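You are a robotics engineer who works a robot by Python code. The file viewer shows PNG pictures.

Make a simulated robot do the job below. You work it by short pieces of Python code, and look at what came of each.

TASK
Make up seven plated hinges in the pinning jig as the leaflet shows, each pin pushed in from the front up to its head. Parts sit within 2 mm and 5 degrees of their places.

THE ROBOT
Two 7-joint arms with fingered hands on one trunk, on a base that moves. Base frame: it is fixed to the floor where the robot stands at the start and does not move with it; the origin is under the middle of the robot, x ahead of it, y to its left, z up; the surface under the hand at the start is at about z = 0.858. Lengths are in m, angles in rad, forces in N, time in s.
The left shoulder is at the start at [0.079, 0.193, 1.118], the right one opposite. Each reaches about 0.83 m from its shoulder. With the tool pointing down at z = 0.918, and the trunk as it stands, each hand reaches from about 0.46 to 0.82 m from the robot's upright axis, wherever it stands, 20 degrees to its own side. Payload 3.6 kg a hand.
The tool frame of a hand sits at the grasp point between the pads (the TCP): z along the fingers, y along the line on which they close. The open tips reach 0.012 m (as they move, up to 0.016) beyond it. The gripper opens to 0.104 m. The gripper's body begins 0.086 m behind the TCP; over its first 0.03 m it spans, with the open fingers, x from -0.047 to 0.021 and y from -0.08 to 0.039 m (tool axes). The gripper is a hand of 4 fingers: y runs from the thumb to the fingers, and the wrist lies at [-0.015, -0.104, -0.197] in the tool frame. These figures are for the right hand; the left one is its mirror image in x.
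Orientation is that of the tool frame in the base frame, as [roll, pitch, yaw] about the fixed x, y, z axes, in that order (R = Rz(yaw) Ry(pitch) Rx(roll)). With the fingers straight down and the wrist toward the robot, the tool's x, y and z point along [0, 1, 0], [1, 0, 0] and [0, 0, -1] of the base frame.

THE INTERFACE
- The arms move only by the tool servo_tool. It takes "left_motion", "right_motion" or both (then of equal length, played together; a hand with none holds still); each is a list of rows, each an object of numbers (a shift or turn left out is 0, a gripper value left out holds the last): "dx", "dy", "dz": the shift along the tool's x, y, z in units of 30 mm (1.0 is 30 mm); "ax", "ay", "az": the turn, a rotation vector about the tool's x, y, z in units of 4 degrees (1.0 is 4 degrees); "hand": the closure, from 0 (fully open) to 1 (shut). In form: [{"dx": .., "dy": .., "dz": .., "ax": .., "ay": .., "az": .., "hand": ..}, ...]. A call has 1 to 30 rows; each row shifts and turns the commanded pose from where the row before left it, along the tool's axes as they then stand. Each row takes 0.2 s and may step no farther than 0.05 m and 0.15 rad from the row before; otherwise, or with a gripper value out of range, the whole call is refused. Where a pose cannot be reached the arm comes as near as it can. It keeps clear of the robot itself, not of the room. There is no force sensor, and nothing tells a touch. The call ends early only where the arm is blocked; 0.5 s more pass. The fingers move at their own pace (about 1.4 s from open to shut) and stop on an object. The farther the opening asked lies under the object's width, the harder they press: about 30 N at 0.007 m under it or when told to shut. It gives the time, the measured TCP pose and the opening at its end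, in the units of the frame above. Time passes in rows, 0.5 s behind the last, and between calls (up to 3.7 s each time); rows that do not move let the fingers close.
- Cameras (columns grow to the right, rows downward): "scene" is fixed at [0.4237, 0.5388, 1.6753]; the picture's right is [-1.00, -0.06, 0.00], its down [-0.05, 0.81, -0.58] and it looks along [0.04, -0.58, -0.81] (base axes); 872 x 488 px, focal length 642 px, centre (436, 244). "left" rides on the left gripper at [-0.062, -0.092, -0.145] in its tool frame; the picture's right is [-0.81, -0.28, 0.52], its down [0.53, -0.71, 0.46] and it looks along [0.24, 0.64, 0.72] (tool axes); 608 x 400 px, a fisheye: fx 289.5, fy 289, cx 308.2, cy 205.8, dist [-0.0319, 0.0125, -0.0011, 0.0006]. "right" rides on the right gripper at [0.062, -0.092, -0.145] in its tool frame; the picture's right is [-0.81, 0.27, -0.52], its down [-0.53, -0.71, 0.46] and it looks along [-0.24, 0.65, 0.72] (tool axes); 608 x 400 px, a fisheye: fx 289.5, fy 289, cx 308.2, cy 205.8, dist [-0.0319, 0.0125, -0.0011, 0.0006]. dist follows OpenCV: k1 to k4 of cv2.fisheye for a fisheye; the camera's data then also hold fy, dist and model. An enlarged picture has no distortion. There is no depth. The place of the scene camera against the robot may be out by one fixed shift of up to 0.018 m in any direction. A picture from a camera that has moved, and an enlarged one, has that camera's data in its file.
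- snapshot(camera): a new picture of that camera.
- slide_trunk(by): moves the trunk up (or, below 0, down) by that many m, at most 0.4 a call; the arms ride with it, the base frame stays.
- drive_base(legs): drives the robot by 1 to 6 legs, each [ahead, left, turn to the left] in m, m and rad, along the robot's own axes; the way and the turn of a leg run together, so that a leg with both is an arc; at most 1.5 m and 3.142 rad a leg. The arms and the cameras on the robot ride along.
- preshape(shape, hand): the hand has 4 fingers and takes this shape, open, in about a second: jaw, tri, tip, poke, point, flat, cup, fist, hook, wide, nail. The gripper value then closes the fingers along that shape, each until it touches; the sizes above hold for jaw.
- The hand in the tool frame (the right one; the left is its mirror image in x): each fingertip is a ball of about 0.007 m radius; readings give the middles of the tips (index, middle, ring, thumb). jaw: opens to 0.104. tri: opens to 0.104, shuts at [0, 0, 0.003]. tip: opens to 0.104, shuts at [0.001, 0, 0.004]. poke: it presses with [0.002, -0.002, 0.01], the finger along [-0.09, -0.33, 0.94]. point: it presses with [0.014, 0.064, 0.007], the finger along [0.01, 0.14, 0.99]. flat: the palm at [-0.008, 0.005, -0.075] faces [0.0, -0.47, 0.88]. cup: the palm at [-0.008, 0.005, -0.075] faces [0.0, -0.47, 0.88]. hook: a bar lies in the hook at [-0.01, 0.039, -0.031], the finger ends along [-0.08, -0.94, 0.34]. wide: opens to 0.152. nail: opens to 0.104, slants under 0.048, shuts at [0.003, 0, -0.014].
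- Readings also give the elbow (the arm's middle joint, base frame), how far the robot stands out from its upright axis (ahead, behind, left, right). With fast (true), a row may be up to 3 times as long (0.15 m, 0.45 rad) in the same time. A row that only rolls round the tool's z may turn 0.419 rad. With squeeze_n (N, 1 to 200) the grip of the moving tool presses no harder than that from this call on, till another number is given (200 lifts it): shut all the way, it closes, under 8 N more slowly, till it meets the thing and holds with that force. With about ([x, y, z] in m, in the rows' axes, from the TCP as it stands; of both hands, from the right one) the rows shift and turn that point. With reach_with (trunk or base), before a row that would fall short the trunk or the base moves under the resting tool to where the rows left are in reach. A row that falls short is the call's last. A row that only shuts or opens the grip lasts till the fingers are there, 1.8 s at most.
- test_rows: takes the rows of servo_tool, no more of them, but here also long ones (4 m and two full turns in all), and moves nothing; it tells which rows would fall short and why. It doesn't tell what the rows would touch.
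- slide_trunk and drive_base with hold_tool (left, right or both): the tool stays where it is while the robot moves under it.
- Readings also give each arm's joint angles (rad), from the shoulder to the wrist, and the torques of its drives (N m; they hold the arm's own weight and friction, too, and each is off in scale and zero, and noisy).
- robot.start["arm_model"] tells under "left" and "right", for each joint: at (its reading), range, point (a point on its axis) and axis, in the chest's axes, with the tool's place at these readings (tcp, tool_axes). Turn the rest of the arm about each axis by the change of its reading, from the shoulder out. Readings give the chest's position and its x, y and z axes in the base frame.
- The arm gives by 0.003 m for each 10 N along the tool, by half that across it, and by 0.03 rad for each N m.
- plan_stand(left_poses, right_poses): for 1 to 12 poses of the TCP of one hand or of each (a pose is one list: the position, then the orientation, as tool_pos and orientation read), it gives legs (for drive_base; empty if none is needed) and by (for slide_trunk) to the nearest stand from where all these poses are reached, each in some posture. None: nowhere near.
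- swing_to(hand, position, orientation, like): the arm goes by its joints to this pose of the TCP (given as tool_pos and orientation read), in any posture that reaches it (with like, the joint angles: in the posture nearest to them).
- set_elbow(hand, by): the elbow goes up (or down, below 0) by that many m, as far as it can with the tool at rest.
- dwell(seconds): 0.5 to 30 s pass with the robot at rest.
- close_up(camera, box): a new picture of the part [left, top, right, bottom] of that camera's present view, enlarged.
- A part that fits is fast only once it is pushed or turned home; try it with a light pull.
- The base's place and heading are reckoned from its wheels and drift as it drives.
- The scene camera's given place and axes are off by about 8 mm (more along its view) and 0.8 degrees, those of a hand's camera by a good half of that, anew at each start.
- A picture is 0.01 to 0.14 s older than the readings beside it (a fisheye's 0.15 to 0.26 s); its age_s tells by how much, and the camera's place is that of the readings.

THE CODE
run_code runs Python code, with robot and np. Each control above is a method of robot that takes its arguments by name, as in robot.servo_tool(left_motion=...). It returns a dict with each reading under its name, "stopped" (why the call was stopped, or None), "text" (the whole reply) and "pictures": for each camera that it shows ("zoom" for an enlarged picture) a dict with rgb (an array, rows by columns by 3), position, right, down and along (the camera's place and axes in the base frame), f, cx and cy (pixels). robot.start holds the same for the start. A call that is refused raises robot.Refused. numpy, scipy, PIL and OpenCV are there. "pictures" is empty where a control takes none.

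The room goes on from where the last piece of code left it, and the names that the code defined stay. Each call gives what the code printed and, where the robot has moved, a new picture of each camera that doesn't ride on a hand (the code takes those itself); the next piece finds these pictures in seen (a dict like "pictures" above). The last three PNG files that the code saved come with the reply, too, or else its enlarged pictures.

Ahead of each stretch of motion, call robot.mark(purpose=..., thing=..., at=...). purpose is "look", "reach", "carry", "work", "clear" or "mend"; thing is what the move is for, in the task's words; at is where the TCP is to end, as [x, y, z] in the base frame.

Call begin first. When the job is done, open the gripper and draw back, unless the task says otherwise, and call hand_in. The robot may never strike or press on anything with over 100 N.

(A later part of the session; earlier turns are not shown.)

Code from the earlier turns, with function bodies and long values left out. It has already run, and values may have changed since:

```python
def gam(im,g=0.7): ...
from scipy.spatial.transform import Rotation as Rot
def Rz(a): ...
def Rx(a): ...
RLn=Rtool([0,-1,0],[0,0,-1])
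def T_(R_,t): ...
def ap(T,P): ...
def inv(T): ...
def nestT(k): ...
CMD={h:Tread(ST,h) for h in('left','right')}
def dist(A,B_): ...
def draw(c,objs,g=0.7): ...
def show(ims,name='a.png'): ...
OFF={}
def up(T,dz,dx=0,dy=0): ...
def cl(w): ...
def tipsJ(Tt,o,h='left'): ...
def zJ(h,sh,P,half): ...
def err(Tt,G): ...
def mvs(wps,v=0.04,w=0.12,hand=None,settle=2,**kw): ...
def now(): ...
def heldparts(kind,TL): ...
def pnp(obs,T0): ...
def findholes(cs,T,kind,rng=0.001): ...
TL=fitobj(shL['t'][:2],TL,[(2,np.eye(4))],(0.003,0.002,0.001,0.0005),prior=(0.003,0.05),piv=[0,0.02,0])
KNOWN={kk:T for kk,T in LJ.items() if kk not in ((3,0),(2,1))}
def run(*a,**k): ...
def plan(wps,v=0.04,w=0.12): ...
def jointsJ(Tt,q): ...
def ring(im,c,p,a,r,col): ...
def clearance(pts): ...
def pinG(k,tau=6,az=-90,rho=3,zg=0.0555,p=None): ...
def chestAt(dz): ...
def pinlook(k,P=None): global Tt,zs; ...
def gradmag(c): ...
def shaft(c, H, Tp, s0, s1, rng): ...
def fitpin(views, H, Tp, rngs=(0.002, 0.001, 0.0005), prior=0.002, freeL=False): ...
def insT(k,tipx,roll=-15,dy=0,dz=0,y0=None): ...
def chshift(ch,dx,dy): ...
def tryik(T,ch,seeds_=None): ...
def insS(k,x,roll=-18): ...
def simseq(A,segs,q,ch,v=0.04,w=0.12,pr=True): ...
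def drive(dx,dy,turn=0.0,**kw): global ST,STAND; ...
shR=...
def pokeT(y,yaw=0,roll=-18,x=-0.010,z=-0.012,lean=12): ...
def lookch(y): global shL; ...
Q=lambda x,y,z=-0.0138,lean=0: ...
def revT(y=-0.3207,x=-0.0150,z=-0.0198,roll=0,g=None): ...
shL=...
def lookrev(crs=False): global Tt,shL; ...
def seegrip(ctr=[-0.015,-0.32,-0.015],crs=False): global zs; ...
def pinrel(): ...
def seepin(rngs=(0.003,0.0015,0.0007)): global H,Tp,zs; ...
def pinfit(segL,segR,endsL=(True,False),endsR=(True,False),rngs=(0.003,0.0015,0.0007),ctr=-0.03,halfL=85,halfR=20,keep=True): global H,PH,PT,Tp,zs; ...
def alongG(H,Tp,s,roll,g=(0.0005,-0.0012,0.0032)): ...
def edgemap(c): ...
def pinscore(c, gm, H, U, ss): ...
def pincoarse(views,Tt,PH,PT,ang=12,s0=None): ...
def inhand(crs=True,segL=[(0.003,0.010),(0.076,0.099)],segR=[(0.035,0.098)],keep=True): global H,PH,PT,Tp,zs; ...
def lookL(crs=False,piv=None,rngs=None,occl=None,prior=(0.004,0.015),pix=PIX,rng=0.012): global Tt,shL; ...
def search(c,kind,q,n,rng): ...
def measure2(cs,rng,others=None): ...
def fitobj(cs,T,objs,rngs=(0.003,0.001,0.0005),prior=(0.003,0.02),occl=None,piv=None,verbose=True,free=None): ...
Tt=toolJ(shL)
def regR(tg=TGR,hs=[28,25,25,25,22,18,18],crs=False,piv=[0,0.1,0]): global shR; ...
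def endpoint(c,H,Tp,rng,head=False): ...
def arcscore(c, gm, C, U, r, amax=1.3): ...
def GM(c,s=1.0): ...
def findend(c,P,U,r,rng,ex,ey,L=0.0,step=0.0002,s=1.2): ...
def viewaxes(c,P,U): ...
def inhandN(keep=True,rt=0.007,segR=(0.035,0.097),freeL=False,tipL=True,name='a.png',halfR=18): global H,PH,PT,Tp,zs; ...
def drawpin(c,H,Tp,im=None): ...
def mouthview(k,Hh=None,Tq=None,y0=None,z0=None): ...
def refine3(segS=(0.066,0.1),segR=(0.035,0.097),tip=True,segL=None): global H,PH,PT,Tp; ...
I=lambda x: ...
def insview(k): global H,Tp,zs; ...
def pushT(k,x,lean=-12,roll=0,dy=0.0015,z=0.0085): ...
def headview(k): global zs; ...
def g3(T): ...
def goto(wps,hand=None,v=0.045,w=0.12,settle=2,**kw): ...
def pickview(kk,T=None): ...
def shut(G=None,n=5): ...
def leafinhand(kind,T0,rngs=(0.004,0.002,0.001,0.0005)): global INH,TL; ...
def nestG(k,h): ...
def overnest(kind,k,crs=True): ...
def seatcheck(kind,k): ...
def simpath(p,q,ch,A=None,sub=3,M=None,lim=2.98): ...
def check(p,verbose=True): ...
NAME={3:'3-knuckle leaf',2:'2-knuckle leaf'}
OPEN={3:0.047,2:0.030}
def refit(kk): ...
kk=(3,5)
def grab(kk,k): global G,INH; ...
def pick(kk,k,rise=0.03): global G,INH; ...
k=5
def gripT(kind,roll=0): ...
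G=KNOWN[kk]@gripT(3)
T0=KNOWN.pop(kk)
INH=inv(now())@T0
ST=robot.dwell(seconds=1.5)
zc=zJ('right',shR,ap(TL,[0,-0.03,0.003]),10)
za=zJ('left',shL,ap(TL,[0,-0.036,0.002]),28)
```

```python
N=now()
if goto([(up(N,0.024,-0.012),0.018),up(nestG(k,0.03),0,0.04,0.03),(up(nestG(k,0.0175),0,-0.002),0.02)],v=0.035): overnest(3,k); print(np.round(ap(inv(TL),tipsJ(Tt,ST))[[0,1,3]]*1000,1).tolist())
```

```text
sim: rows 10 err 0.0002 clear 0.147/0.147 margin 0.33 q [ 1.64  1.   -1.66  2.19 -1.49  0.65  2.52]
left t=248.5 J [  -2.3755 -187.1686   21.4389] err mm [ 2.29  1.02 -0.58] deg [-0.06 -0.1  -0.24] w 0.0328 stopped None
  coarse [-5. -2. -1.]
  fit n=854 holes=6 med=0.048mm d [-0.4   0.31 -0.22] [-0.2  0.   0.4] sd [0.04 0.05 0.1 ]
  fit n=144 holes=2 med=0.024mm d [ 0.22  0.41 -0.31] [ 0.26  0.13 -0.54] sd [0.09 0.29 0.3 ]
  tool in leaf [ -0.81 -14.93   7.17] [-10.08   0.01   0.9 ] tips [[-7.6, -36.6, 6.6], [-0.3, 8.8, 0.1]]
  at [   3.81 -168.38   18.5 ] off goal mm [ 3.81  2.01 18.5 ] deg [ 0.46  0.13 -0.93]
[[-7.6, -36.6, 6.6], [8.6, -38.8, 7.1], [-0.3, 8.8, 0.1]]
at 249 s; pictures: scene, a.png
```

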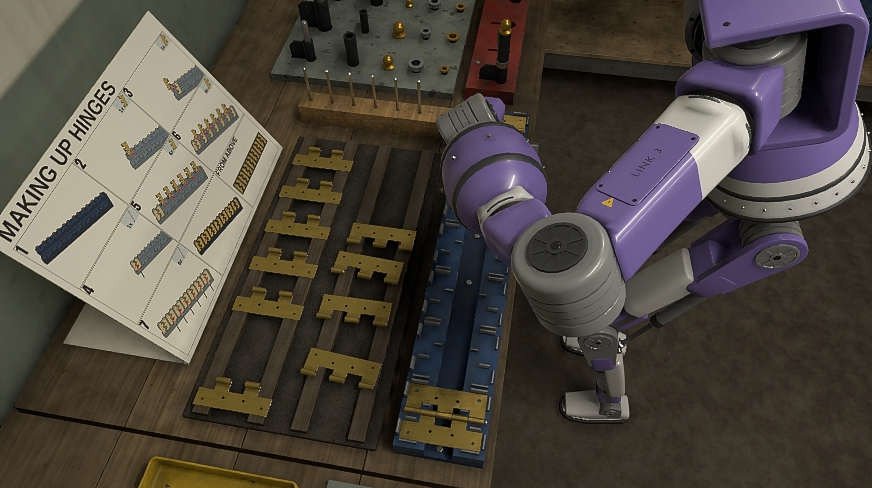

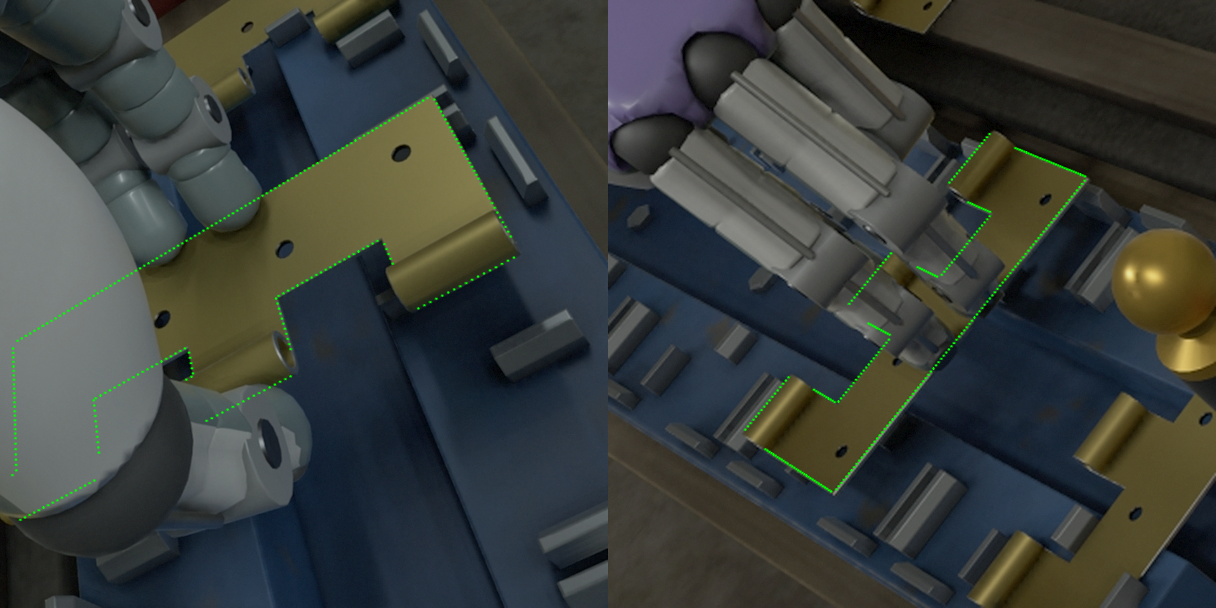

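```python
def lower(kind,k,hrel=0.0006):
    mvs([up(nestG(k,0.016),0,-0.0014),up(nestG(k,0.008),0,-0.0012)],v=0.005); overnest(kind,k,False)
    d=TL[:3,3]-nestT(k)[:3,3]; a=Rot.from_matrix(TL[:3,:3]).as_rotvec()
    if np.abs(d[:2]).max()>0.0028 or np.abs(a).max()>0.05 or d[2]<0.0055: print('off over the nest'); return False
    mvs([up(nestG(k,max(0.0058,hrel+0.0005)),0,-0.0003),nestG(k,hrel)],v=0.003,settle=1)
    robot.mark(purpose='clear',thing=NAME[kind],at=ap(OFF['left'],up(now(),0.03)[:3,3]).tolist())
    run(pl=[CMD['left']]*2,hl=[cl(OPEN[kind]),None]); return seatcheck(kind,k)
OPEN[3]=0.048
print(lower(3,k))
```

```text
left t=250.0 J [  -7.1189 -191.4398   10.5395] err mm [ 2.12 -1.26 -1.13] deg [ 0.   -0.04  0.15] w 0.0323 stopped None
  fit n=890 holes=5 med=0.047mm d [-0.11  0.44 -0.19] [-0.   -0.2  -0.37] sd [0.05 0.04 0.08]
  fit n=147 holes=2 med=0.015mm d [-0.32  0.15 -0.05] [-0.2 -0.   0.8] sd [0.08 0.29 0.31]
  tool in leaf [ -0.45 -15.1    7.23] [-9.88  0.09  0.1 ] tips [[-7.5, -36.6, 6.6], [-0.5, 7.7, -0.1]]
  at [  -1.63 -170.69    8.09] off goal mm [-1.63 -0.3   8.09] deg [-0.19  0.2   1.18]
left t=251.3 J [  -6.0494 -191.1987    4.438 ] err mm [ 1.9  -1.29  0.31] deg [-0.17 -0.39  0.01] w 0.0314 stopped None
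left t=252.9 J [  -7.2292 -191.4403    4.3397] err mm [ 0.7  -1.39  0.21] deg [-0.17 -0.39  0.01] w 0.0469 stopped None
  fit n=896 holes=5 med=0.054mm d [ 0.94  0.13 -0.76] [0.07 0.35 0.11] sd [0.05 0.05 0.09]
  fit n=114 holes=2 med=0.015mm d [-0.15 -0.06 -0.01] [ 0.12 -0.16 -0.11] sd [0.08 0.3  0.32]
  tool in leaf [ -1.3  -15.14   8.61] [-10.08  -0.1    0.08] tips [[-8.9, -47.0, 10.3], [-1.2, 16.0, 0.6]]
  at [  -0.12 -170.45    0.02] off goal mm [-0.12 -0.06  0.02] deg [ 0.12 -0.16 -0.11]
  seated
True
at 253 s; pictures: scene, a.png
```

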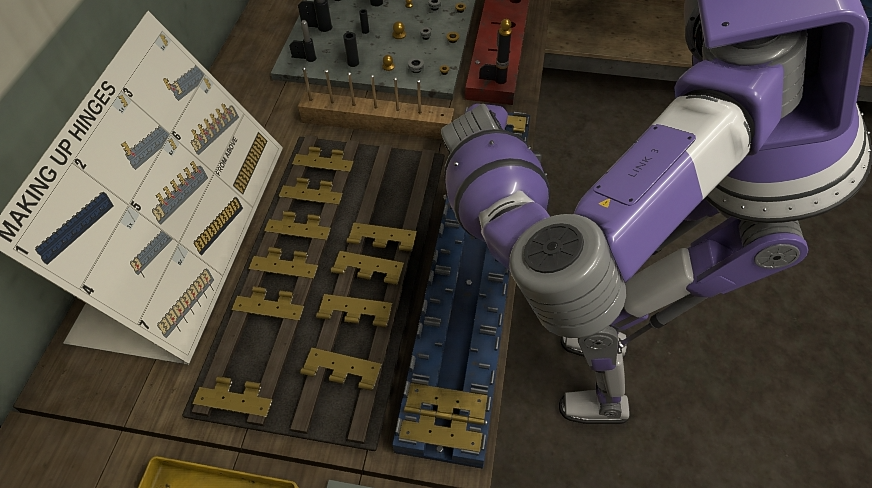

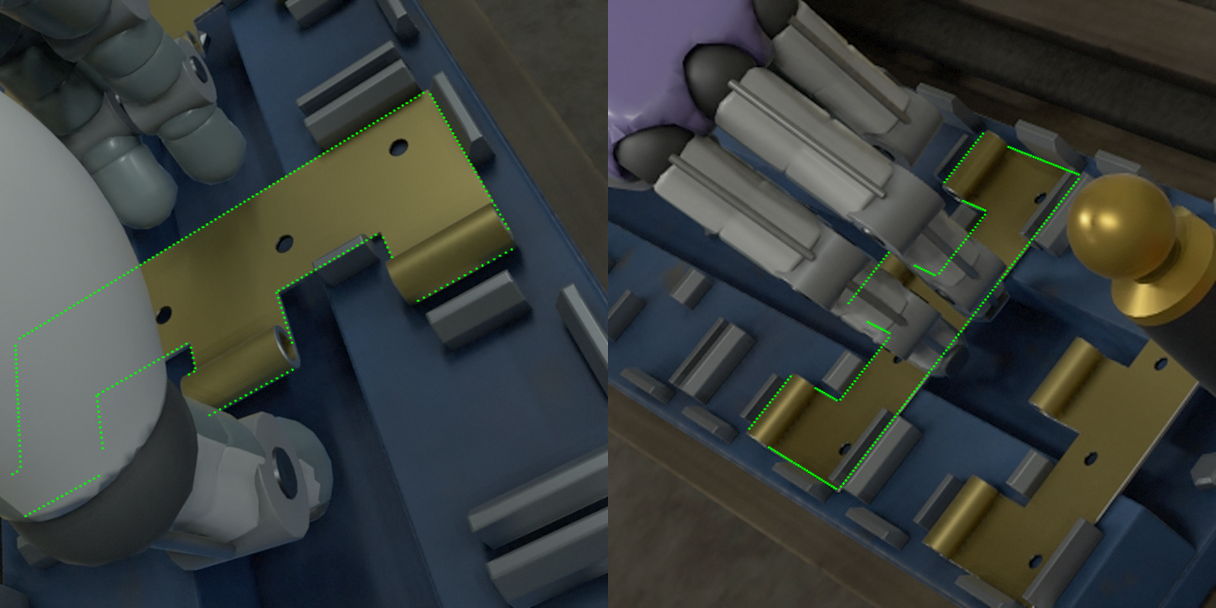

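```python
def gripT(kind,roll=0): return T_(RLn,[0.0025,0.0247,-0.0085]) if kind==2 else T_(Rx(np.radians(-3.5))@RLn,[0.0,-0.0166,0.0062])
def grab(kk,k,n=6):
    global G,INH
    kind=kk[0]
    lookL(); refit(kk); G=KNOWN[kk]@gripT(kind); err(Tt,G); d=Tt[:3,3]-G[:3,3]; print('  tips in leaf',np.round(ap(inv(KNOWN[kk]),tipsJ(Tt,ST))[[0,1,3]]*1000,1).tolist())
    if abs(d[2])>0.0025 or abs(d[0])>0.004 or abs(d[1])>0.004: pickview(kk); print('off at the grip'); return False
    fix=d[2]>0.001 or d[2]<-0.0013 or np.abs(d[:2]).max()>0.002
    p=plan([G],v=0.003) if fix else []; q_=p[-1] if fix else CMD['left']
    run(pl=p+[q_]*4,hl=[None]*len(p)+[1.0,None,None,None],squeeze_n=n); T0=KNOWN.pop(kk); INH=inv(now())@T0
    robot.mark(purpose='carry',thing=NAME[kind],at=ap(OFF['left'],(nestT(k)@inv(INH))[:3,3]).tolist())
    mvs([up(now(),0.014)],v=0.006); lookL(occl=heldparts(kind,now()@INH)); leafinhand(kind,Tt@INH)
    low=ap(TL,[[sx*0.05,y,0] for sx in(-1,1) for y in(0,0.0364*(1 if kind==2 else -1))])[:,2].min()
    d,a=dist(inv(INH),gripT(kind)); print('  held: off %.1f mm %.1f deg, lowest corner %.1f over battens'%(d*1000,np.degrees(a),(low+0.016)*1000)); return d<0.006 and a<0.2 and low>-0.0125
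def pick(kk,k,rise=0.03,opening=None,mid=False):
    global G,INH
    kind=kk[0]; G=KNOWN[kk]@gripT(kind); N=now()
    robot.mark(purpose='reach',thing=NAME[kind],at=ap(OFF['left'],G[:3,3]).tolist())
    wps=([(up(N,rise*0.6),0.012),up(N,rise+0.012,0.015)] if rise else [])+[up(G,0.05,-0.015),(up(G,0.022),0.02)]
    p=plan(wps,0.045,0.12)
    if not check(p): print('CHECK FAILED'); return False
    p+=[p[-1]]*2; hl=[None]*len(p); hl[3 if rise else 0]=cl(opening or OPEN[kind]); run(pl=p,hl=hl)
    if ST['stopped']: return False
    lookL(True); refit(kk); G=KNOWN[kk]@gripT(kind); err(Tt,G)
    if np.abs((Tt[:3,3]-G[:3,3])[:2]).max()>0.013: print('far off'); return False
    if mid:
        if not goto([up(G,0.014),(up(G,0.009),0.006)],v=0.008): return False
        lookL(); G=KNOWN[kk]@gripT(kind); err(Tt,G); return goto([up(G,0.007),G],v=0.005) and grab(kk,k)
    return goto([up(G,0.012),(G,0.007)],v=0.012) and grab(kk,k)
def carry(kind,k):
    N=now()
    if not goto([(up(N,0.024,-0.012),0.018),up(nestG(k,0.03),0,0.04,0.3*(N[1,3]-nestG(k,0)[1,3])),(up(nestG(k,0.0175),0,-0.003),0.02)],v=0.035): return False
    overnest(kind,k); d=TL[:3,3]-nestT(k)[:3,3]; return np.abs(d[:2]).max()<0.012 and d[2]>0.012 and dist(TL,nestT(k))[1]<0.15
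ok=pick((3,4),4,opening=0.0445,mid=True); print(ok)
```

```text
sim: rows 10 err 0.0002 clear 0.138/0.138 margin 0.32 q [ 1.67  0.99 -1.54  1.47 -1.    1.09  1.77]
left t=255.4 J [135.2334 -16.6937   7.4064] err mm [ 0.49 -0.21  0.5 ] deg [-0.13 -0.11 -0.08] w 0.0439 stopped None
  coarse [ 6.  1. -1.]
  fit n=895 holes=13 med=0.018mm d [-0.48  1.19  1.84] [ 0.3  -0.27  0.09] sd [0.04 0.04 0.08]
  fit n=173 holes=3 med=0.018mm d [-0.01  0.06  0.16] [-0.    0.03 -0.12] sd [0.08 0.17 0.27]
  at [136.36 -14.64  11.36] off goal mm [-5.52 -2.25 21.04] deg [-0.3   0.24  0.03]
  sim: rows 4 err 0.0000 clear 0.139/0.139 margin 0.91 q [ 1.66  0.97 -1.55  1.42 -0.99  1.09  1.73]
left t=256.7 J [139.8437 -15.0056  -6.6988] err mm [-0.43 -0.8  -1.56] deg [ 0.14 -0.19  0.06] w 0.0439 stopped None
  fit n=773 holes=11 med=0.014mm d [-0.11 -0.57  1.19] [-0.4   0.14 -0.06] sd [0.05 0.04 0.08]
  at [141.99 -11.81  -1.86] off goal mm [0.11 0.58 7.81] deg [ 0.4  -0.14  0.06]
  sim: rows 4 err 0.0000 clear 0.129/0.129 margin 0.92 q [ 1.64  0.96 -1.55  1.41 -1.    1.08  1.71]
left t=258.0 J [140.6248 -15.7076 -11.7015] err mm [ 0.48 -1.04  1.25] deg [-0.06  0.09  0.01] w 0.0439 stopped None
  fit n=748 holes=11 med=0.013mm d [-0.44  1.14 -2.5 ] [ 0.2  -0.22 -0.07] sd [0.05 0.04 0.08]
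  fit n=180 holes=3 med=0.017mm d [-0.   -0.05 -0.01] [ 0.03  0.03 -0.  ] sd [0.07 0.17 0.23]
  at [142.34 -13.52  -7.17] off goal mm [ 0.46 -1.08  2.52] deg [-0.23  0.19  0.07]
  tips in leaf [[-7.8, -47.7, 6.9], [9.2, -47.8, 7.5], [0.3, 11.5, 2.8]]
  tips in leaf [[-7.8, -47.7, 6.9], [0.3, 11.5, 2.8]]
off at the grip
False
at 258 s; pictures: scene, a.png
```

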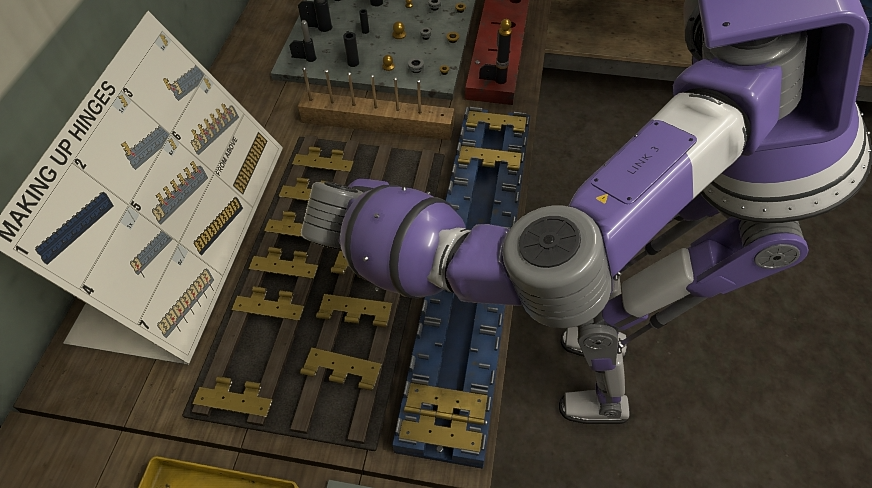

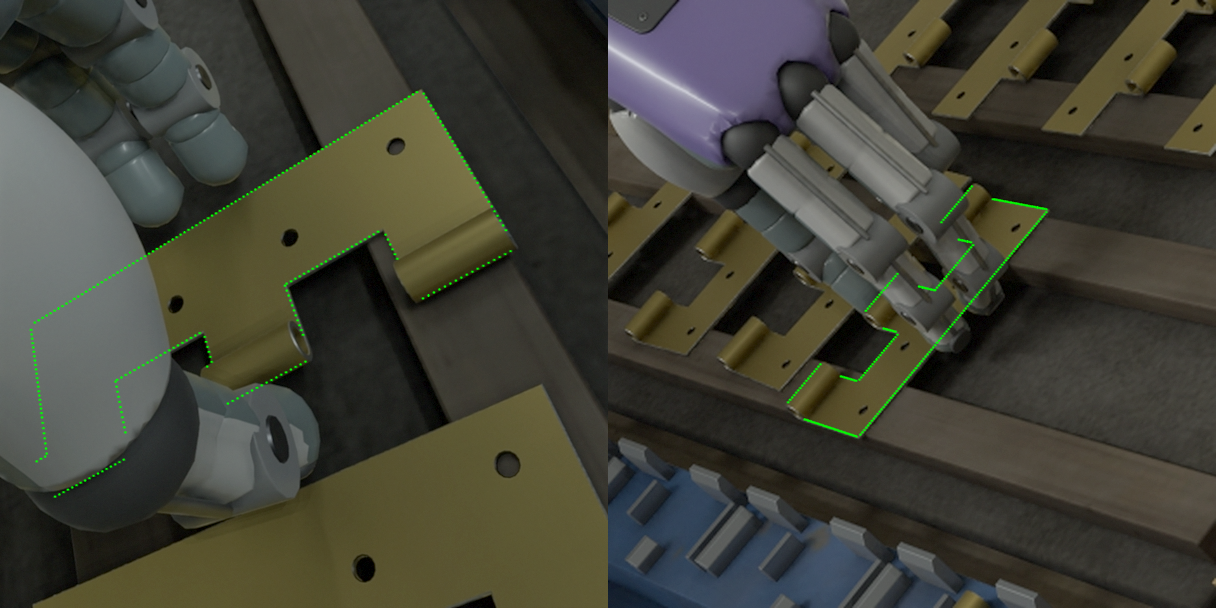

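```python
def grab(kk,k,n=6):
    global G,INH
    kind=kk[0]
    for it in range(3):
        lookL(); refit(kk); G=KNOWN[kk]@gripT(kind); err(Tt,G); d=Tt[:3,3]-G[:3,3]; print('  tips in leaf',np.round(ap(inv(KNOWN[kk]),tipsJ(Tt,ST))[[0,1,3]]*1000,1).tolist())
        if abs(d[2])>0.004 or abs(d[0])>0.004 or abs(d[1])>0.004 or it==2 and abs(d[2])>0.0013: pickview(kk); print('off at the grip'); return False
        if -0.0014<d[2]<TOLZ[kind] and np.abs(d[:2]).max()<0.0025: break
        mvs([G],v=0.003,settle=1)
    run(pl=[CMD['left']]*4,hl=[1.0,None,None,None],squeeze_n=n); T0=KNOWN.pop(kk); INH=inv(now())@T0
    robot.mark(purpose='carry',thing=NAME[kind],at=ap(OFF['left'],(nestT(k)@inv(INH))[:3,3]).tolist())
    mvs([up(now(),0.014)],v=0.006); lookL(occl=heldparts(kind,now()@INH)); leafinhand(kind,Tt@INH)
    low=ap(TL,[[sx*0.05,y,0] for sx in(-1,1) for y in(0,0.0364*(1 if kind==2 else -1))])[:,2].min()
    d,a=dist(inv(INH),gripT(kind)); print('  held: off %.1f mm %.1f deg, lowest corner %.1f over battens'%(d*1000,np.degrees(a),(low+0.016)*1000)); return d<0.006 and a<0.2 and low>-0.0125
TOLZ={3:0.0012,2:0.0007}
ok=grab((3,4),4); print(ok)
```

```text
fit n=759 holes=11 med=0.014mm d [ 0.    0.01 -0.01] [-0.01 -0.   -0.01] sd [0.05 0.04 0.08]
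  fit n=178 holes=3 med=0.015mm d [-0.   -0.    0.01] [0.02 0.02 0.01] sd [0.07 0.17 0.23]
  at [142.33 -13.53  -7.16] off goal mm [ 0.45 -1.08  2.52] deg [-0.24  0.18  0.07]
  tips in leaf [[-7.8, -47.7, 6.9], [9.2, -47.8, 7.6], [0.3, 11.5, 2.8]]
left t=258.7 J [141.4418 -14.9994 -14.7017] err mm [ 1.71 -1.58  0.77] deg [-0.22 -0.17  0.08] w 0.0439 stopped None
  fit n=736 holes=11 med=0.014mm d [-0.24  0.   -1.18] [ 0.24 -0.18 -0.08] sd [0.05 0.04 0.08]
  fit n=171 holes=3 med=0.022mm d [-0.02  0.1   0.09] [ 0.01 -0.01 -0.03] sd [0.07 0.17 0.23]
  at [142.12 -12.45  -8.5 ] off goal mm [ 0.26 -0.09  1.09] deg [-0.25  0.19  0.11]
  tips in leaf [[-8.0, -46.7, 5.5], [9.0, -46.8, 6.1], [0.1, 12.5, 1.4]]
left t=260.4 J [141.343  -15.0119 -14.4015] err mm [ 1.61 -1.58  1.07] deg [-0.22 -0.17  0.08] w 0.0228 stopped None
left t=262.1 J [140.6675 -15.9257  -1.1019] err mm [ 0.85 -2.28  0.37] deg [-0.22 -0.17  0.08] w 0.0 stopped None
  fit n=675 holes=9 med=0.024mm d [-0.02  0.26  2.42] [-0.17  0.47 -0.05] sd [0.06 0.04 0.09]
  fit n=45 holes=0 med=0.021mm d [-0.48  0.5  -1.12] [1.42 1.36 4.56] sd [0.54 3.03 4.  ]
  tool in leaf [  0.61 -17.04   8.41] [-5.17 -1.02 -4.49] tips [[-8.8, -23.2, 4.8], [1.3, -9.0, 3.9]]
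  held: off 2.3 mm 4.9 deg, lowest corner 9.4 over battens
True
at 262 s; pictures: scene, a.png
```

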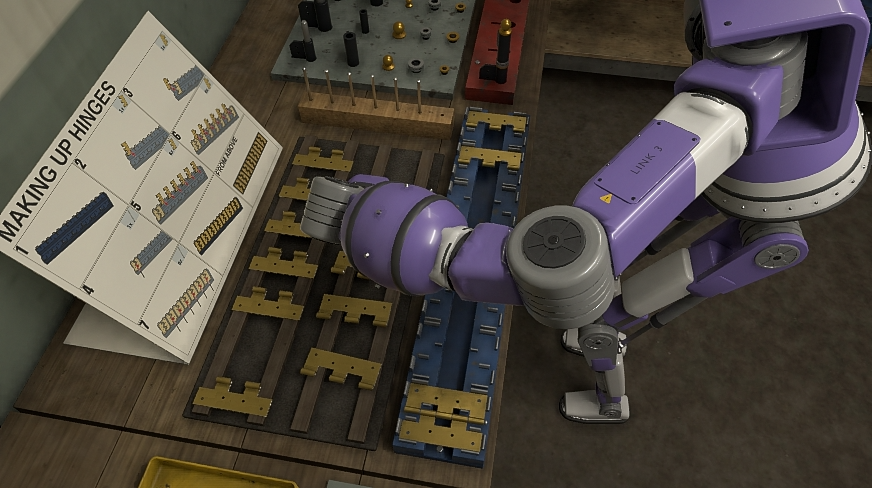

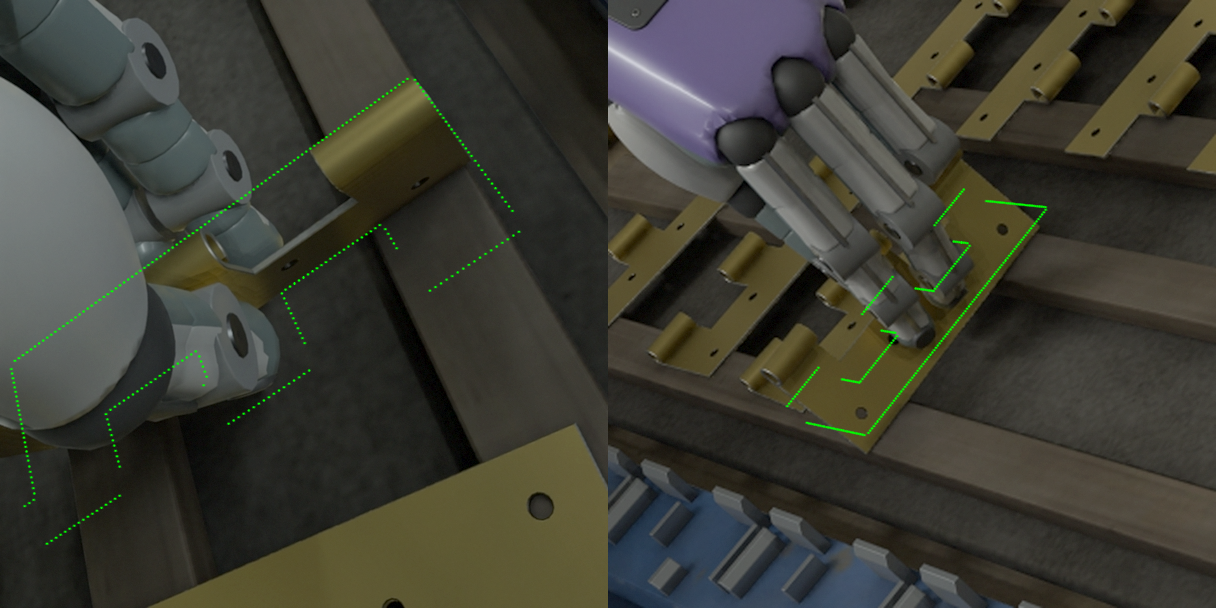

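```python
c_=ap(Tt,[0,0,0.003]); zs=[zJ('left',shL,c_+[-0.012,0,0],80),zJ('right',shR,c_,18)]
show([gam(z['rgb'],0.5) for z in zs]); print(np.round(tipsJ(Tt,ST)*1000,1))
```

```text
[[133.2 -19.4  -0.6]
 [152.1 -18.2  -0.6]
 [166.4  -2.3  57.5]
 [142.2  -4.5  -1.2]]
at 262 s; pictures: a.png
```

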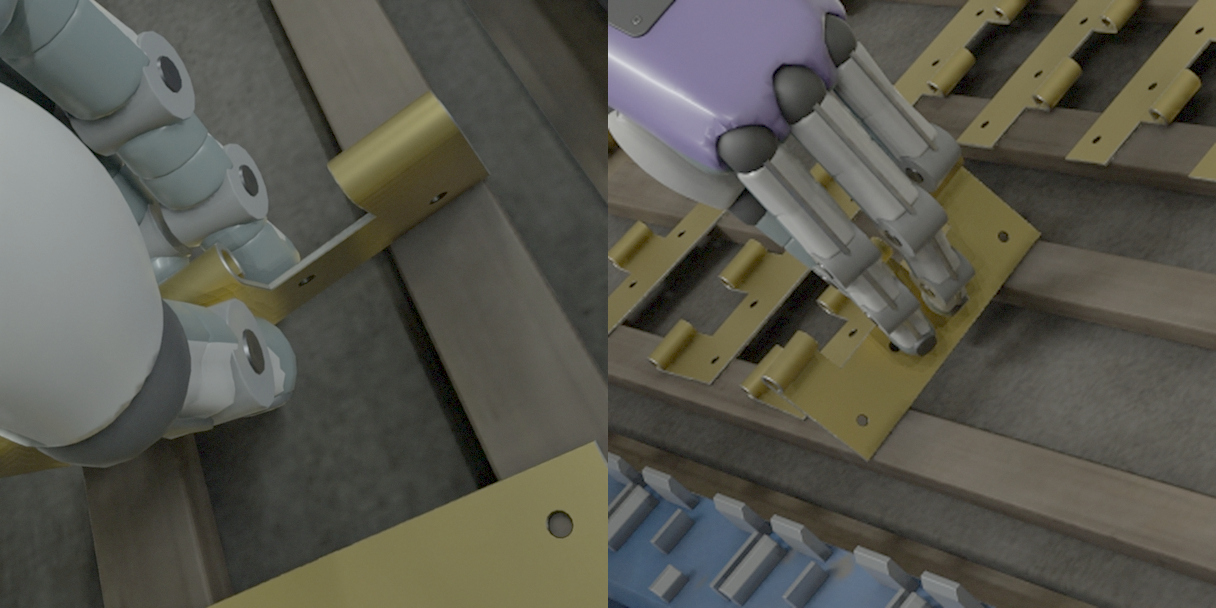

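```python
obs=[(zs[0],[-0.0401,-0.0277,0],(438,198)),(zs[0],[-0.0137,-0.0217,0],(307,279)),(zs[0],[-0.0497,-0.0364,0],(488,175)),
     (zs[1],[-0.0401,-0.0277,0.0015],(862-608,420)),(zs[1],[0.0401,-0.0277,0.0015],(1003-608,236)),(zs[1],[-0.0497,-0.0364,0.001],(869-608,460)),(zs[1],[0.0497,-0.0364,0.001],(1041-608,235))]
TL=pnp([(c,np.array(P),uv) for c,P,uv in obs],T_(Rx(np.radians(65)),[0.142,-0.002,0.018]))
print(np.round(TL[:3,3]*1000,1),np.round(Rot.from_matrix(TL[:3,:3]).as_euler('xyz',degrees=True),1)); print('edge',np.round(ap(TL,[[-0.05,-0.0364,0],[0.05,-0.0364,0]])*1000,1)); print('tips in leaf',np.round(ap(inv(TL),tipsJ(Tt,ST))[[0,1,3]]*1000,1))
show([draw(z,[(3,TL,(0,255,0))]) for z in zs]); print(KNOWN[(3,3)][:3,3])
```

```text
pnp 1.6187397779317507
[140.9  -3.   18.2] [68.   0.2  5.4]
edge [[ 92.3 -21.2 -15.4]
 [191.9 -11.8 -15.7]]
tips in leaf [[ -9.2 -23.3   7.5]
 [  9.8 -23.4   8.1]
 [  1.2 -18.6  -5.7]]
[ 0.1511  0.0621 -0.016 ]
at 262 s; pictures: a.png
```

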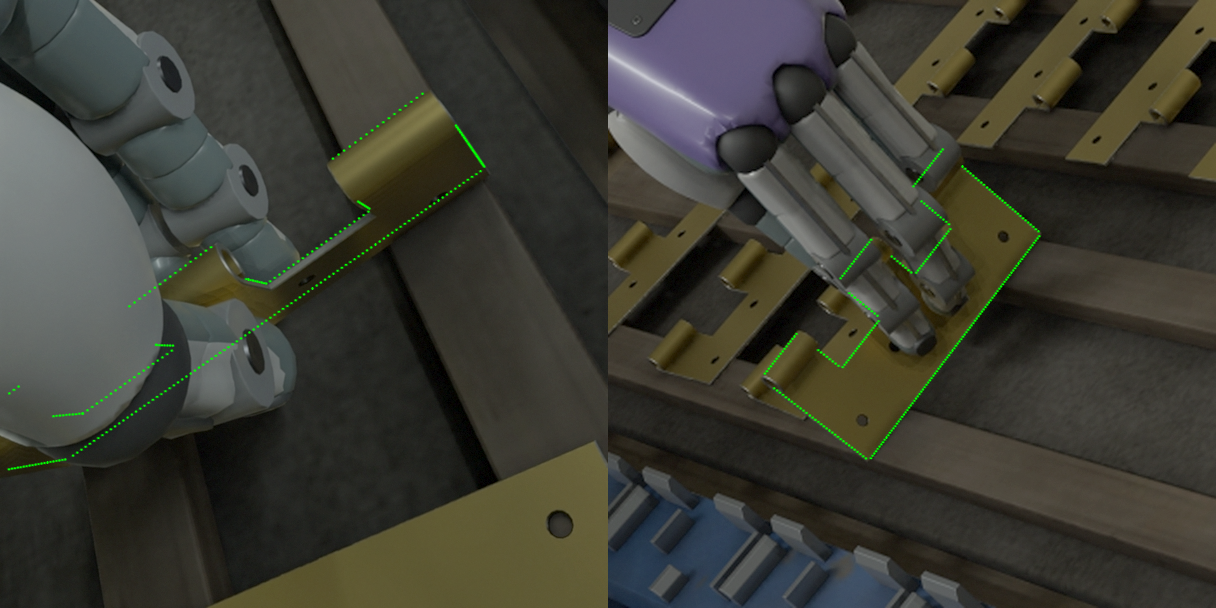

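```python
def gripT(kind,roll=0): return T_(RLn,[0.0025,0.0247,-0.0085]) if kind==2 else T_(Rx(np.radians(2.0))@RLn,[0.0,-0.0163,0.0058])
kk=(3,4); N=now(); robot.mark(purpose='mend',thing=NAME[3],at=ap(OFF['left'],N[:3,3]+[0,-0.018,-0.016]).tolist())
A=T_(Rz(np.radians(-3))@N[:3,:3],N[:3,3]+[0,-0.028,0.001])
p1=plan([A],v=0.008); 
E=[up(A,dz,0,dy) for dy,dz in ((0.001,-0.002),(0.003,-0.005),(0.005,-0.008),(0.007,-0.011),(0.009,-0.0135),(0.011,-0.015),(0.012,-0.0155))]
p2=[OFF['left']@x for x in E]; hl=[None]*len(p1)+[cl(w_) for w_ in (0.007,0.014,0.021,0.028,0.035,0.042,0.050)]+[None]*3
run(pl=p1+p2+[p2[-1]]*3,hl=hl); lookL()
KNOWN[kk]=T_(Rz(np.radians(2.4)),[0.141,-0.008,-0.016]); pickview(kk)
```

```text
left t=265.5 J [141.1445 -30.2366 -17.6291] err mm [ 1.63 -0.76 -1.56] deg [-0.34 -0.21  0.21] w 0.05 stopped None
  fit n=585 holes=8 med=0.024mm d [ 0.15 -0.94  0.84] [-0.03  0.01 -0.07] sd [0.06 0.04 0.09]
  tips in leaf [[-12.1, -51.0, 1.1], [3.0, 12.6, -0.9]]
at 266 s; pictures: scene, a.png
```

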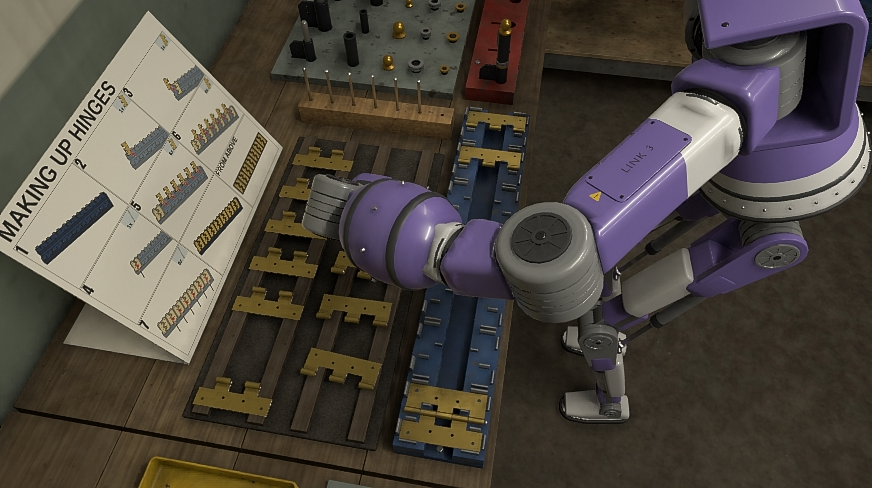

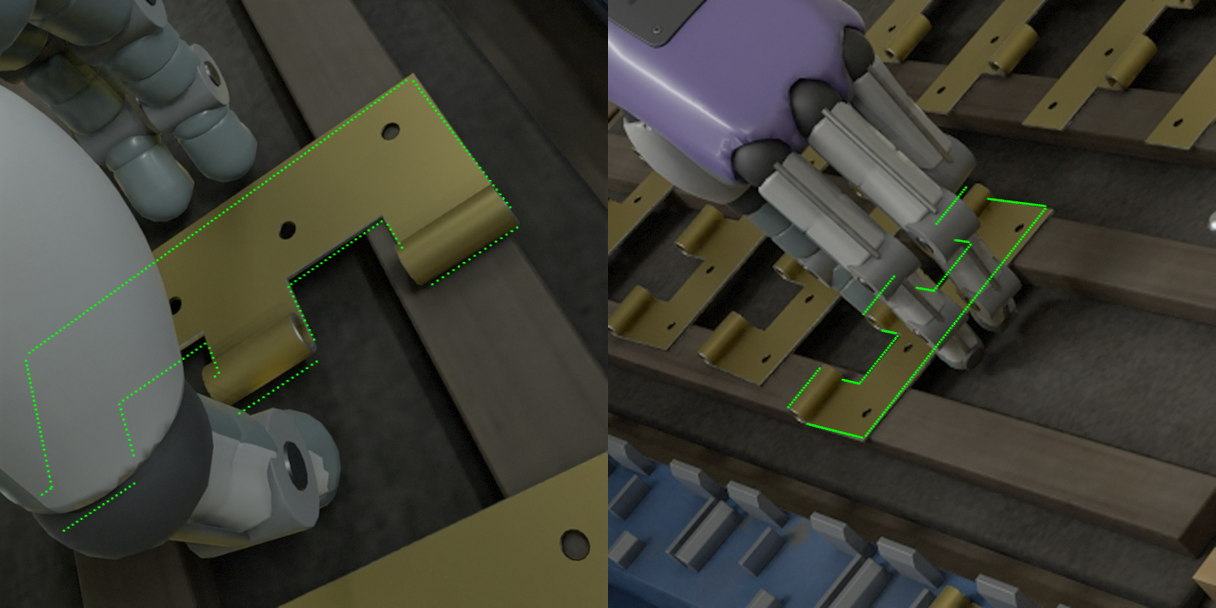

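```python
LASTFIT={}
_fitobj=fitobj
def goodhold(kind):
    sg=-1 if kind==3 else 1; zt=[zJ('left',shL,ap(TL,[-0.012,sg*0.016,0]),80)]
    n=len(findholes(zt,TL,kind,0.0005)); w=ST['left_grip_width']; print('  holes',n,'width',w); return n>=2 and (0.028<w<0.040 if kind==3 else 0.014<w<0.024)
def grab(kk,k,n=6,tol=0.0008):
    global G,INH
    kind=kk[0]
    for it in range(4):
        lookL(); refit(kk); G=KNOWN[kk]@gripT(kind); err(Tt,G); d=Tt[:3,3]-G[:3,3]; print('  tips in leaf',np.round(ap(inv(KNOWN[kk]),tipsJ(Tt,ST))[[0,1,3]]*1000,1).tolist())
        if abs(d[2])>0.005 or abs(d[0])>0.005 or abs(d[1])>0.005 or it==3 and abs(d[2])>0.0013: pickview(kk); print('off at the grip'); return False
        if it==3 or (-0.0012<d[2]<tol and np.abs(d[:2]).max()<0.0022 and dist(Tt,G)[1]<0.02): break
        mvs([G],v=0.003,w=0.04,settle=1)
    run(pl=[CMD['left']]*5,hl=[1.0]+[None]*4,squeeze_n=n); T0=KNOWN.pop(kk); INH=inv(now())@T0
    if not (0.03<ST['left_grip_width']<0.042 if kind==3 else 0.014<ST['left_grip_width']<0.025): KNOWN[kk]=T0; lookL(); pickview(kk); print('bad width'); return False
    robot.mark(purpose='carry',thing=NAME[kind],at=ap(OFF['left'],(nestT(k)@inv(INH))[:3,3]).tolist())
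    mvs([up(now(),0.014)],v=0.005,settle=2); lookL(occl=heldparts(kind,now()@INH)); leafinhand(kind,Tt@INH)
    low=ap(TL,[[sx*0.05,y,0] for sx in(-1,1) for y in(0,0.0364*(1 if kind==2 else -1))])[:,2].min()
    d,a=dist(inv(INH),gripT(kind)); print('  held: off %.1f mm %.1f deg, lowest corner %.1f over battens'%(d*1000,np.degrees(a),(low+0.016)*1000)); return goodhold(kind) and d<0.006 and a<0.25 and low>-0.0135
robot.mark(purpose='reach',thing=NAME[3],at=ap(OFF['left'],(KNOWN[kk]@gripT(3))[:3,3]).tolist())
ok=grab(kk,4); print(ok)
```

```text
fit n=617 holes=9 med=0.025mm d [-0.    0.    0.01] [ 0.  0. -0.] sd [0.05 0.04 0.09]
  fit n=186 holes=2 med=0.022mm d [-0.26 -2.09  0.24] [-0.01  0.02 -2.11] sd [0.06 0.24 0.31]
  at [142.01 -27.76 -12.27] off goal mm [ 0.43 -1.37 -2.31] deg [-5.49 -0.13 -3.2 ]
  tips in leaf [[-10.7, -49.3, 0.8], [7.0, -50.0, 0.7], [2.1, 14.8, -1.2]]
left t=266.8 J [140.0793 -28.8609 -13.9247] err mm [ 0.98 -0.67 -0.18] deg [ 0.06  0.05 -0.17] w 0.05 stopped None
  fit n=665 holes=10 med=0.020mm d [-0.69  0.17 -0.08] [ 0.49 -0.24  0.61] sd [0.06 0.04 0.09]
  fit n=189 holes=2 med=0.029mm d [-0.01  0.02  0.1 ] [-0.05 -0.01 -0.01] sd [0.07 0.22 0.35]
  at [142.27 -26.56  -9.88] off goal mm [ 0.7  -0.2  -0.02] deg [-0.44  0.25 -0.61]
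  tips in leaf [[-9.1, -48.3, 0.3], [8.6, -48.1, 0.1], [0.8, 16.3, 4.0]]
left t=268.6 J [140.215  -29.1476 -13.5255] err mm [ 1.08 -0.97  0.22] deg [-0.06 -0.05 -0.17] w 0.0371 stopped None
left t=270.1 J [140.7976 -29.6123   1.4727] err mm [ 1.57 -1.3   1.22] deg [ 0.05 -0.06 -0.17] w 0.0299 stopped None
  fit n=597 holes=8 med=0.025mm d [-0.03 -0.08  0.66] [-0.77 -0.11 -0.34] sd [0.06 0.05 0.12]
  fit n=162 holes=3 med=0.027mm d [ 0.44 -0.09 -3.37] [7.98 0.77 0.69] sd [0.08 0.2  0.24]
  tool in leaf [  0.17 -15.16   8.85] [-6.41 -0.58 -1.3 ] tips [[-8.1, -37.1, 7.0], [0.2, 8.6, 3.3]]
  held: off 3.3 mm 8.5 deg, lowest corner 6.8 over battens
  holes 3 width 0.0299
True
at 270 s; pictures: scene, a.png
```

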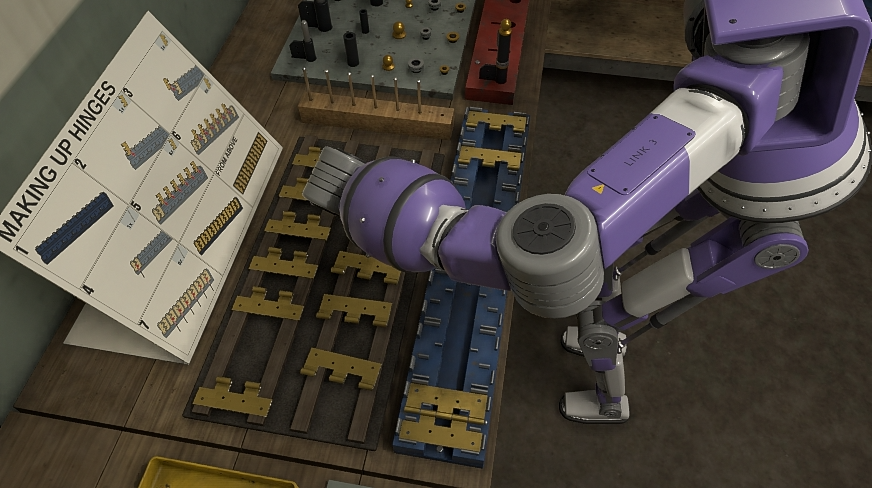

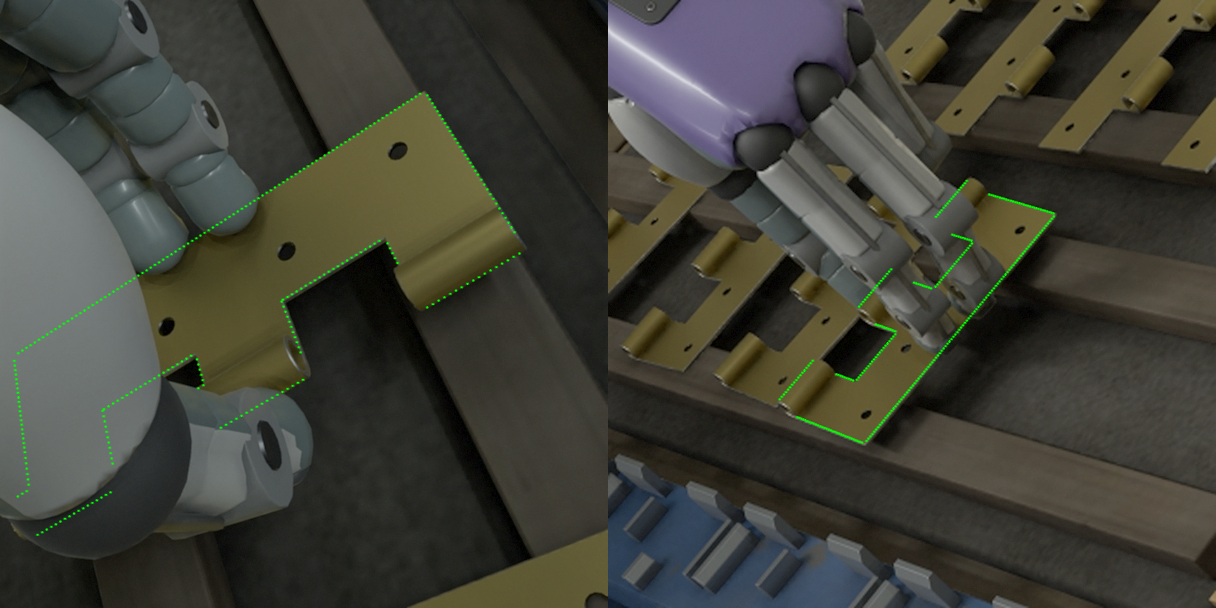

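```python
ok=carry(3,4) and lower(3,4); print(ok)
```

```text
sim: rows 9 err 0.0002 clear 0.158/0.158 margin 0.35 q [ 1.65  1.22 -1.63  2.16 -1.26  0.78  2.18]
left t=272.4 J [  -5.0489 -102.4879   21.9993] err mm [ 0.73  0.38 -1.41] deg [-0.21  0.03 -0.15] w 0.0295 stopped None
  coarse [-4. -2. -0.]
  fit n=1253 holes=9 med=0.047mm d [0.66 1.11 0.78] [0.31 0.11 0.13] sd [0.03 0.04 0.09]
  fit n=150 holes=3 med=0.023mm d [-0.14  0.5  -0.2 ] [ 0.12  0.57 -0.42] sd [0.08 0.21 0.24]
  tool in leaf [  0.2  -15.64   9.05] [-6.52 -1.18 -0.91] tips [[-9.5, -37.0, 8.2], [0.7, 8.2, 3.0]]
  at [  0.31 -83.72  16.55] off goal mm [ 0.31  1.48 16.55] deg [-0.2   0.46 -0.55]
left t=273.7 J [  -6.6731 -104.1756   13.5991] err mm [ 0.53  0.18 -1.2 ] deg [-0.19  0.02 -0.36] w 0.0295 stopped None
  fit n=1162 holes=9 med=0.059mm d [ 0.64  0.17 -0.51] [ 0.1  -0.1   0.07] sd [0.03 0.04 0.09]
  fit n=150 holes=3 med=0.012mm d [ 0.01 -0.01 -0.02] [ 0.12 -0.07  0.09] sd [0.08 0.19 0.22]
  tool in leaf [  0.2  -15.61   9.06] [-6.64 -1.11 -1.  ] tips [[-9.5, -37.0, 8.2], [0.7, 8.2, 3.0]]
  at [ -1.85 -85.36   8.54] off goal mm [-1.85 -0.17  8.54] deg [0.02 0.03 0.03]
left t=275.0 J [  -4.4941 -104.8064    6.294 ] err mm [ 0.79 -0.74 -0.57] deg [-0.34 -0.04 -0.1 ] w 0.0293 stopped None
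left t=276.4 J [  -4.4941 -104.8064    6.294 ] err mm [ 0.79 -0.74 -0.57] deg [-0.27  0.07 -0.16] w 0.0485 stopped None
  fit n=1098 holes=8 med=0.054mm d [-0.2   0.15 -0.55] [-0.02 -0.02 -0.05] sd [0.03 0.04 0.09]
  fit n=116 holes=3 med=0.014mm d [ 0.06 -0.13  0.  ] [ 0.23  0.04 -0.03] sd [0.07 0.19 0.22]
  tool in leaf [  0.35 -15.6   10.19] [-6.85 -1.14 -0.92] tips [[-8.3, -46.6, 9.3], [1.6, 16.0, 3.5]]
  at [  0.07 -85.32   0.07] off goal mm [ 0.07 -0.13  0.07] deg [ 0.23  0.04 -0.03]
  seated
True
at 276 s; pictures: scene, a.png
```

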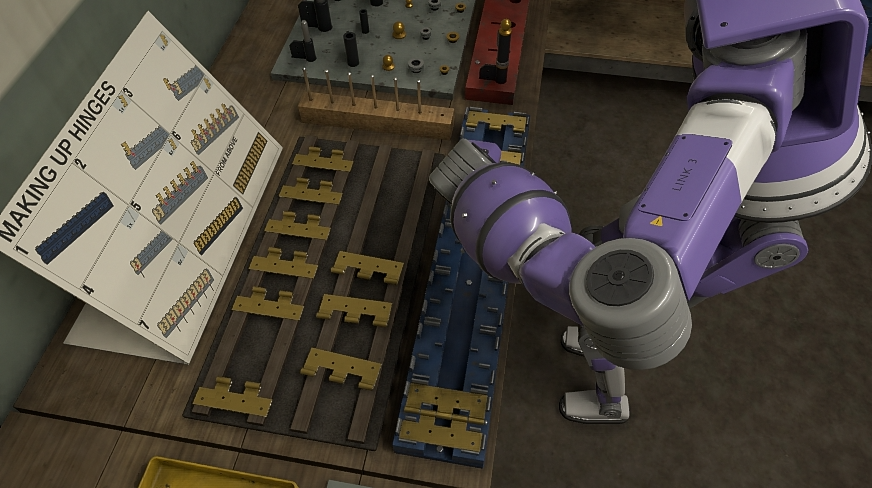

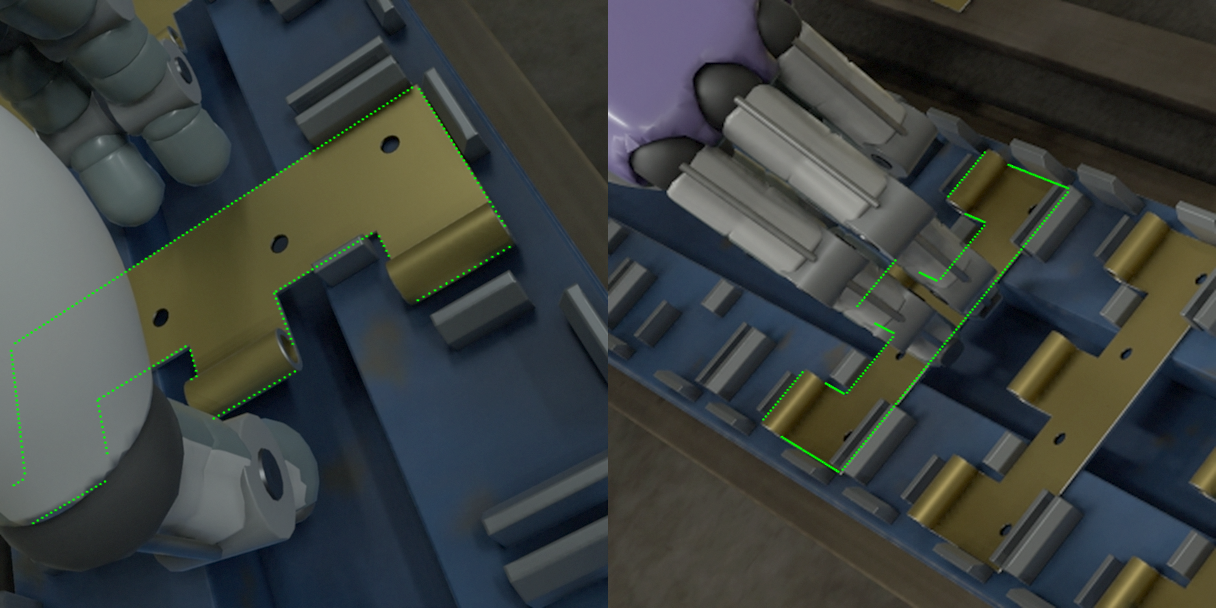

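```python
import inspect,time
for k,v in KNOWN.items(): print(k,np.round(v[:3,3],4),round(np.degrees(np.arctan2(v[1,0],v[0,0])),1))
print(ST['text'])
print(OPEN,NAME,RLn)
```

```text
(2, 0) [ 0.274   0.2524 -0.0159] -0.0
(2, 2) [ 0.274   0.1114 -0.016 ] 0.0
(2, 3) [ 0.274   0.0409 -0.016 ] 0.0
(2, 4) [ 0.2741 -0.0296 -0.016 ] 0.0
(2, 5) [ 0.2741 -0.1001 -0.016 ] 0.0
(2, 6) [ 0.2741 -0.1707 -0.016 ] 0.0
(3, 1) [ 0.1481  0.2264 -0.016 ] -4.1
(3, 2) [ 0.1509  0.1358 -0.016 ] 1.1
(3, 3) [ 0.1511  0.0621 -0.016 ] -2.9
(3, 10) [0.0002 0.2552 0.    ] -0.1
(2, 10) [-0.0003  0.2553 -0.0003] -0.2
(3, 16) [-0.0003 -0.2557  0.    ] 0.0
(3, 15) [-0.0001 -0.1704  0.    ] -0.1
(3, 14) [ 0.0001 -0.0853  0.    ] -0.0
time_s: 276.4
left_tool_pos: [0.3851, -0.1056, 0.8954]
left_orientation: [3.027, -0.019, -0.131]
left_grip_width: 0.0485
left_shape: tri
left_fingertips: [[-0.0082, 0.0308, 0.0044], [0.0083, 0.0328, 0.0044], [0.0243, -0.0074, -0.0562], [0.0006, -0.0322, 0.0029]]
left_joint angles: [1.606, 1.204, -1.648, 2.145, -1.293, 0.733, 2.154]
left_joint torques: [9.12, 3.02, 6.17, 1.03, 0.5, -0.52, 0.06]
left_elbow: [0.259, 0.2475, 1.1694]
right_tool_pos: [0.2741, -0.5983, 1.0837]
right_orientation: [-2.804, -0.938, 1.587]
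right_grip_width: 0.0002
right_shape: nail
right_fingertips: [[0.0041, 0.0052, -0.0141], [-0.0078, -0.0032, -0.0577], [-0.0259, -0.0051, -0.0638], [0.002, -0.0059, -0.0149]]
right_joint angles: [2.902, 2.073, -2.135, 1.819, -0.923, 1.707, -3.009]
right_joint torques: [2.48, -11.05, 5.28, 2.06, 1.02, -0.45, 0.01]
right_elbow: [-0.0071, -0.6855, 1.1105]
left joints allow a turn about the tool's z of: [4.014, -0.349]
trunk travel left (down, up): [-0.449, 0.087]
robot x, y, heading: [0.037, -0.2072, -0.087]
stands out: [0.414, 0.26, 0.54, 0.632]
chest position: [0.0751, -0.2135, 1.2277]
chest axes: [[0.9156, -0.0748, -0.395], [0.0814, 0.9967, 0.0], [0.3937, -0.0321, 0.9187]]
{3: 0.048, 2: 0.03} {3: '3-knuckle leaf', 2: '2-knuckle leaf'} [[ 1.  0.  0.]
 [ 0. -1.  0.]
 [ 0.  0. -1.]]
at 276 s; pictures: none, as the robot has not moved
```

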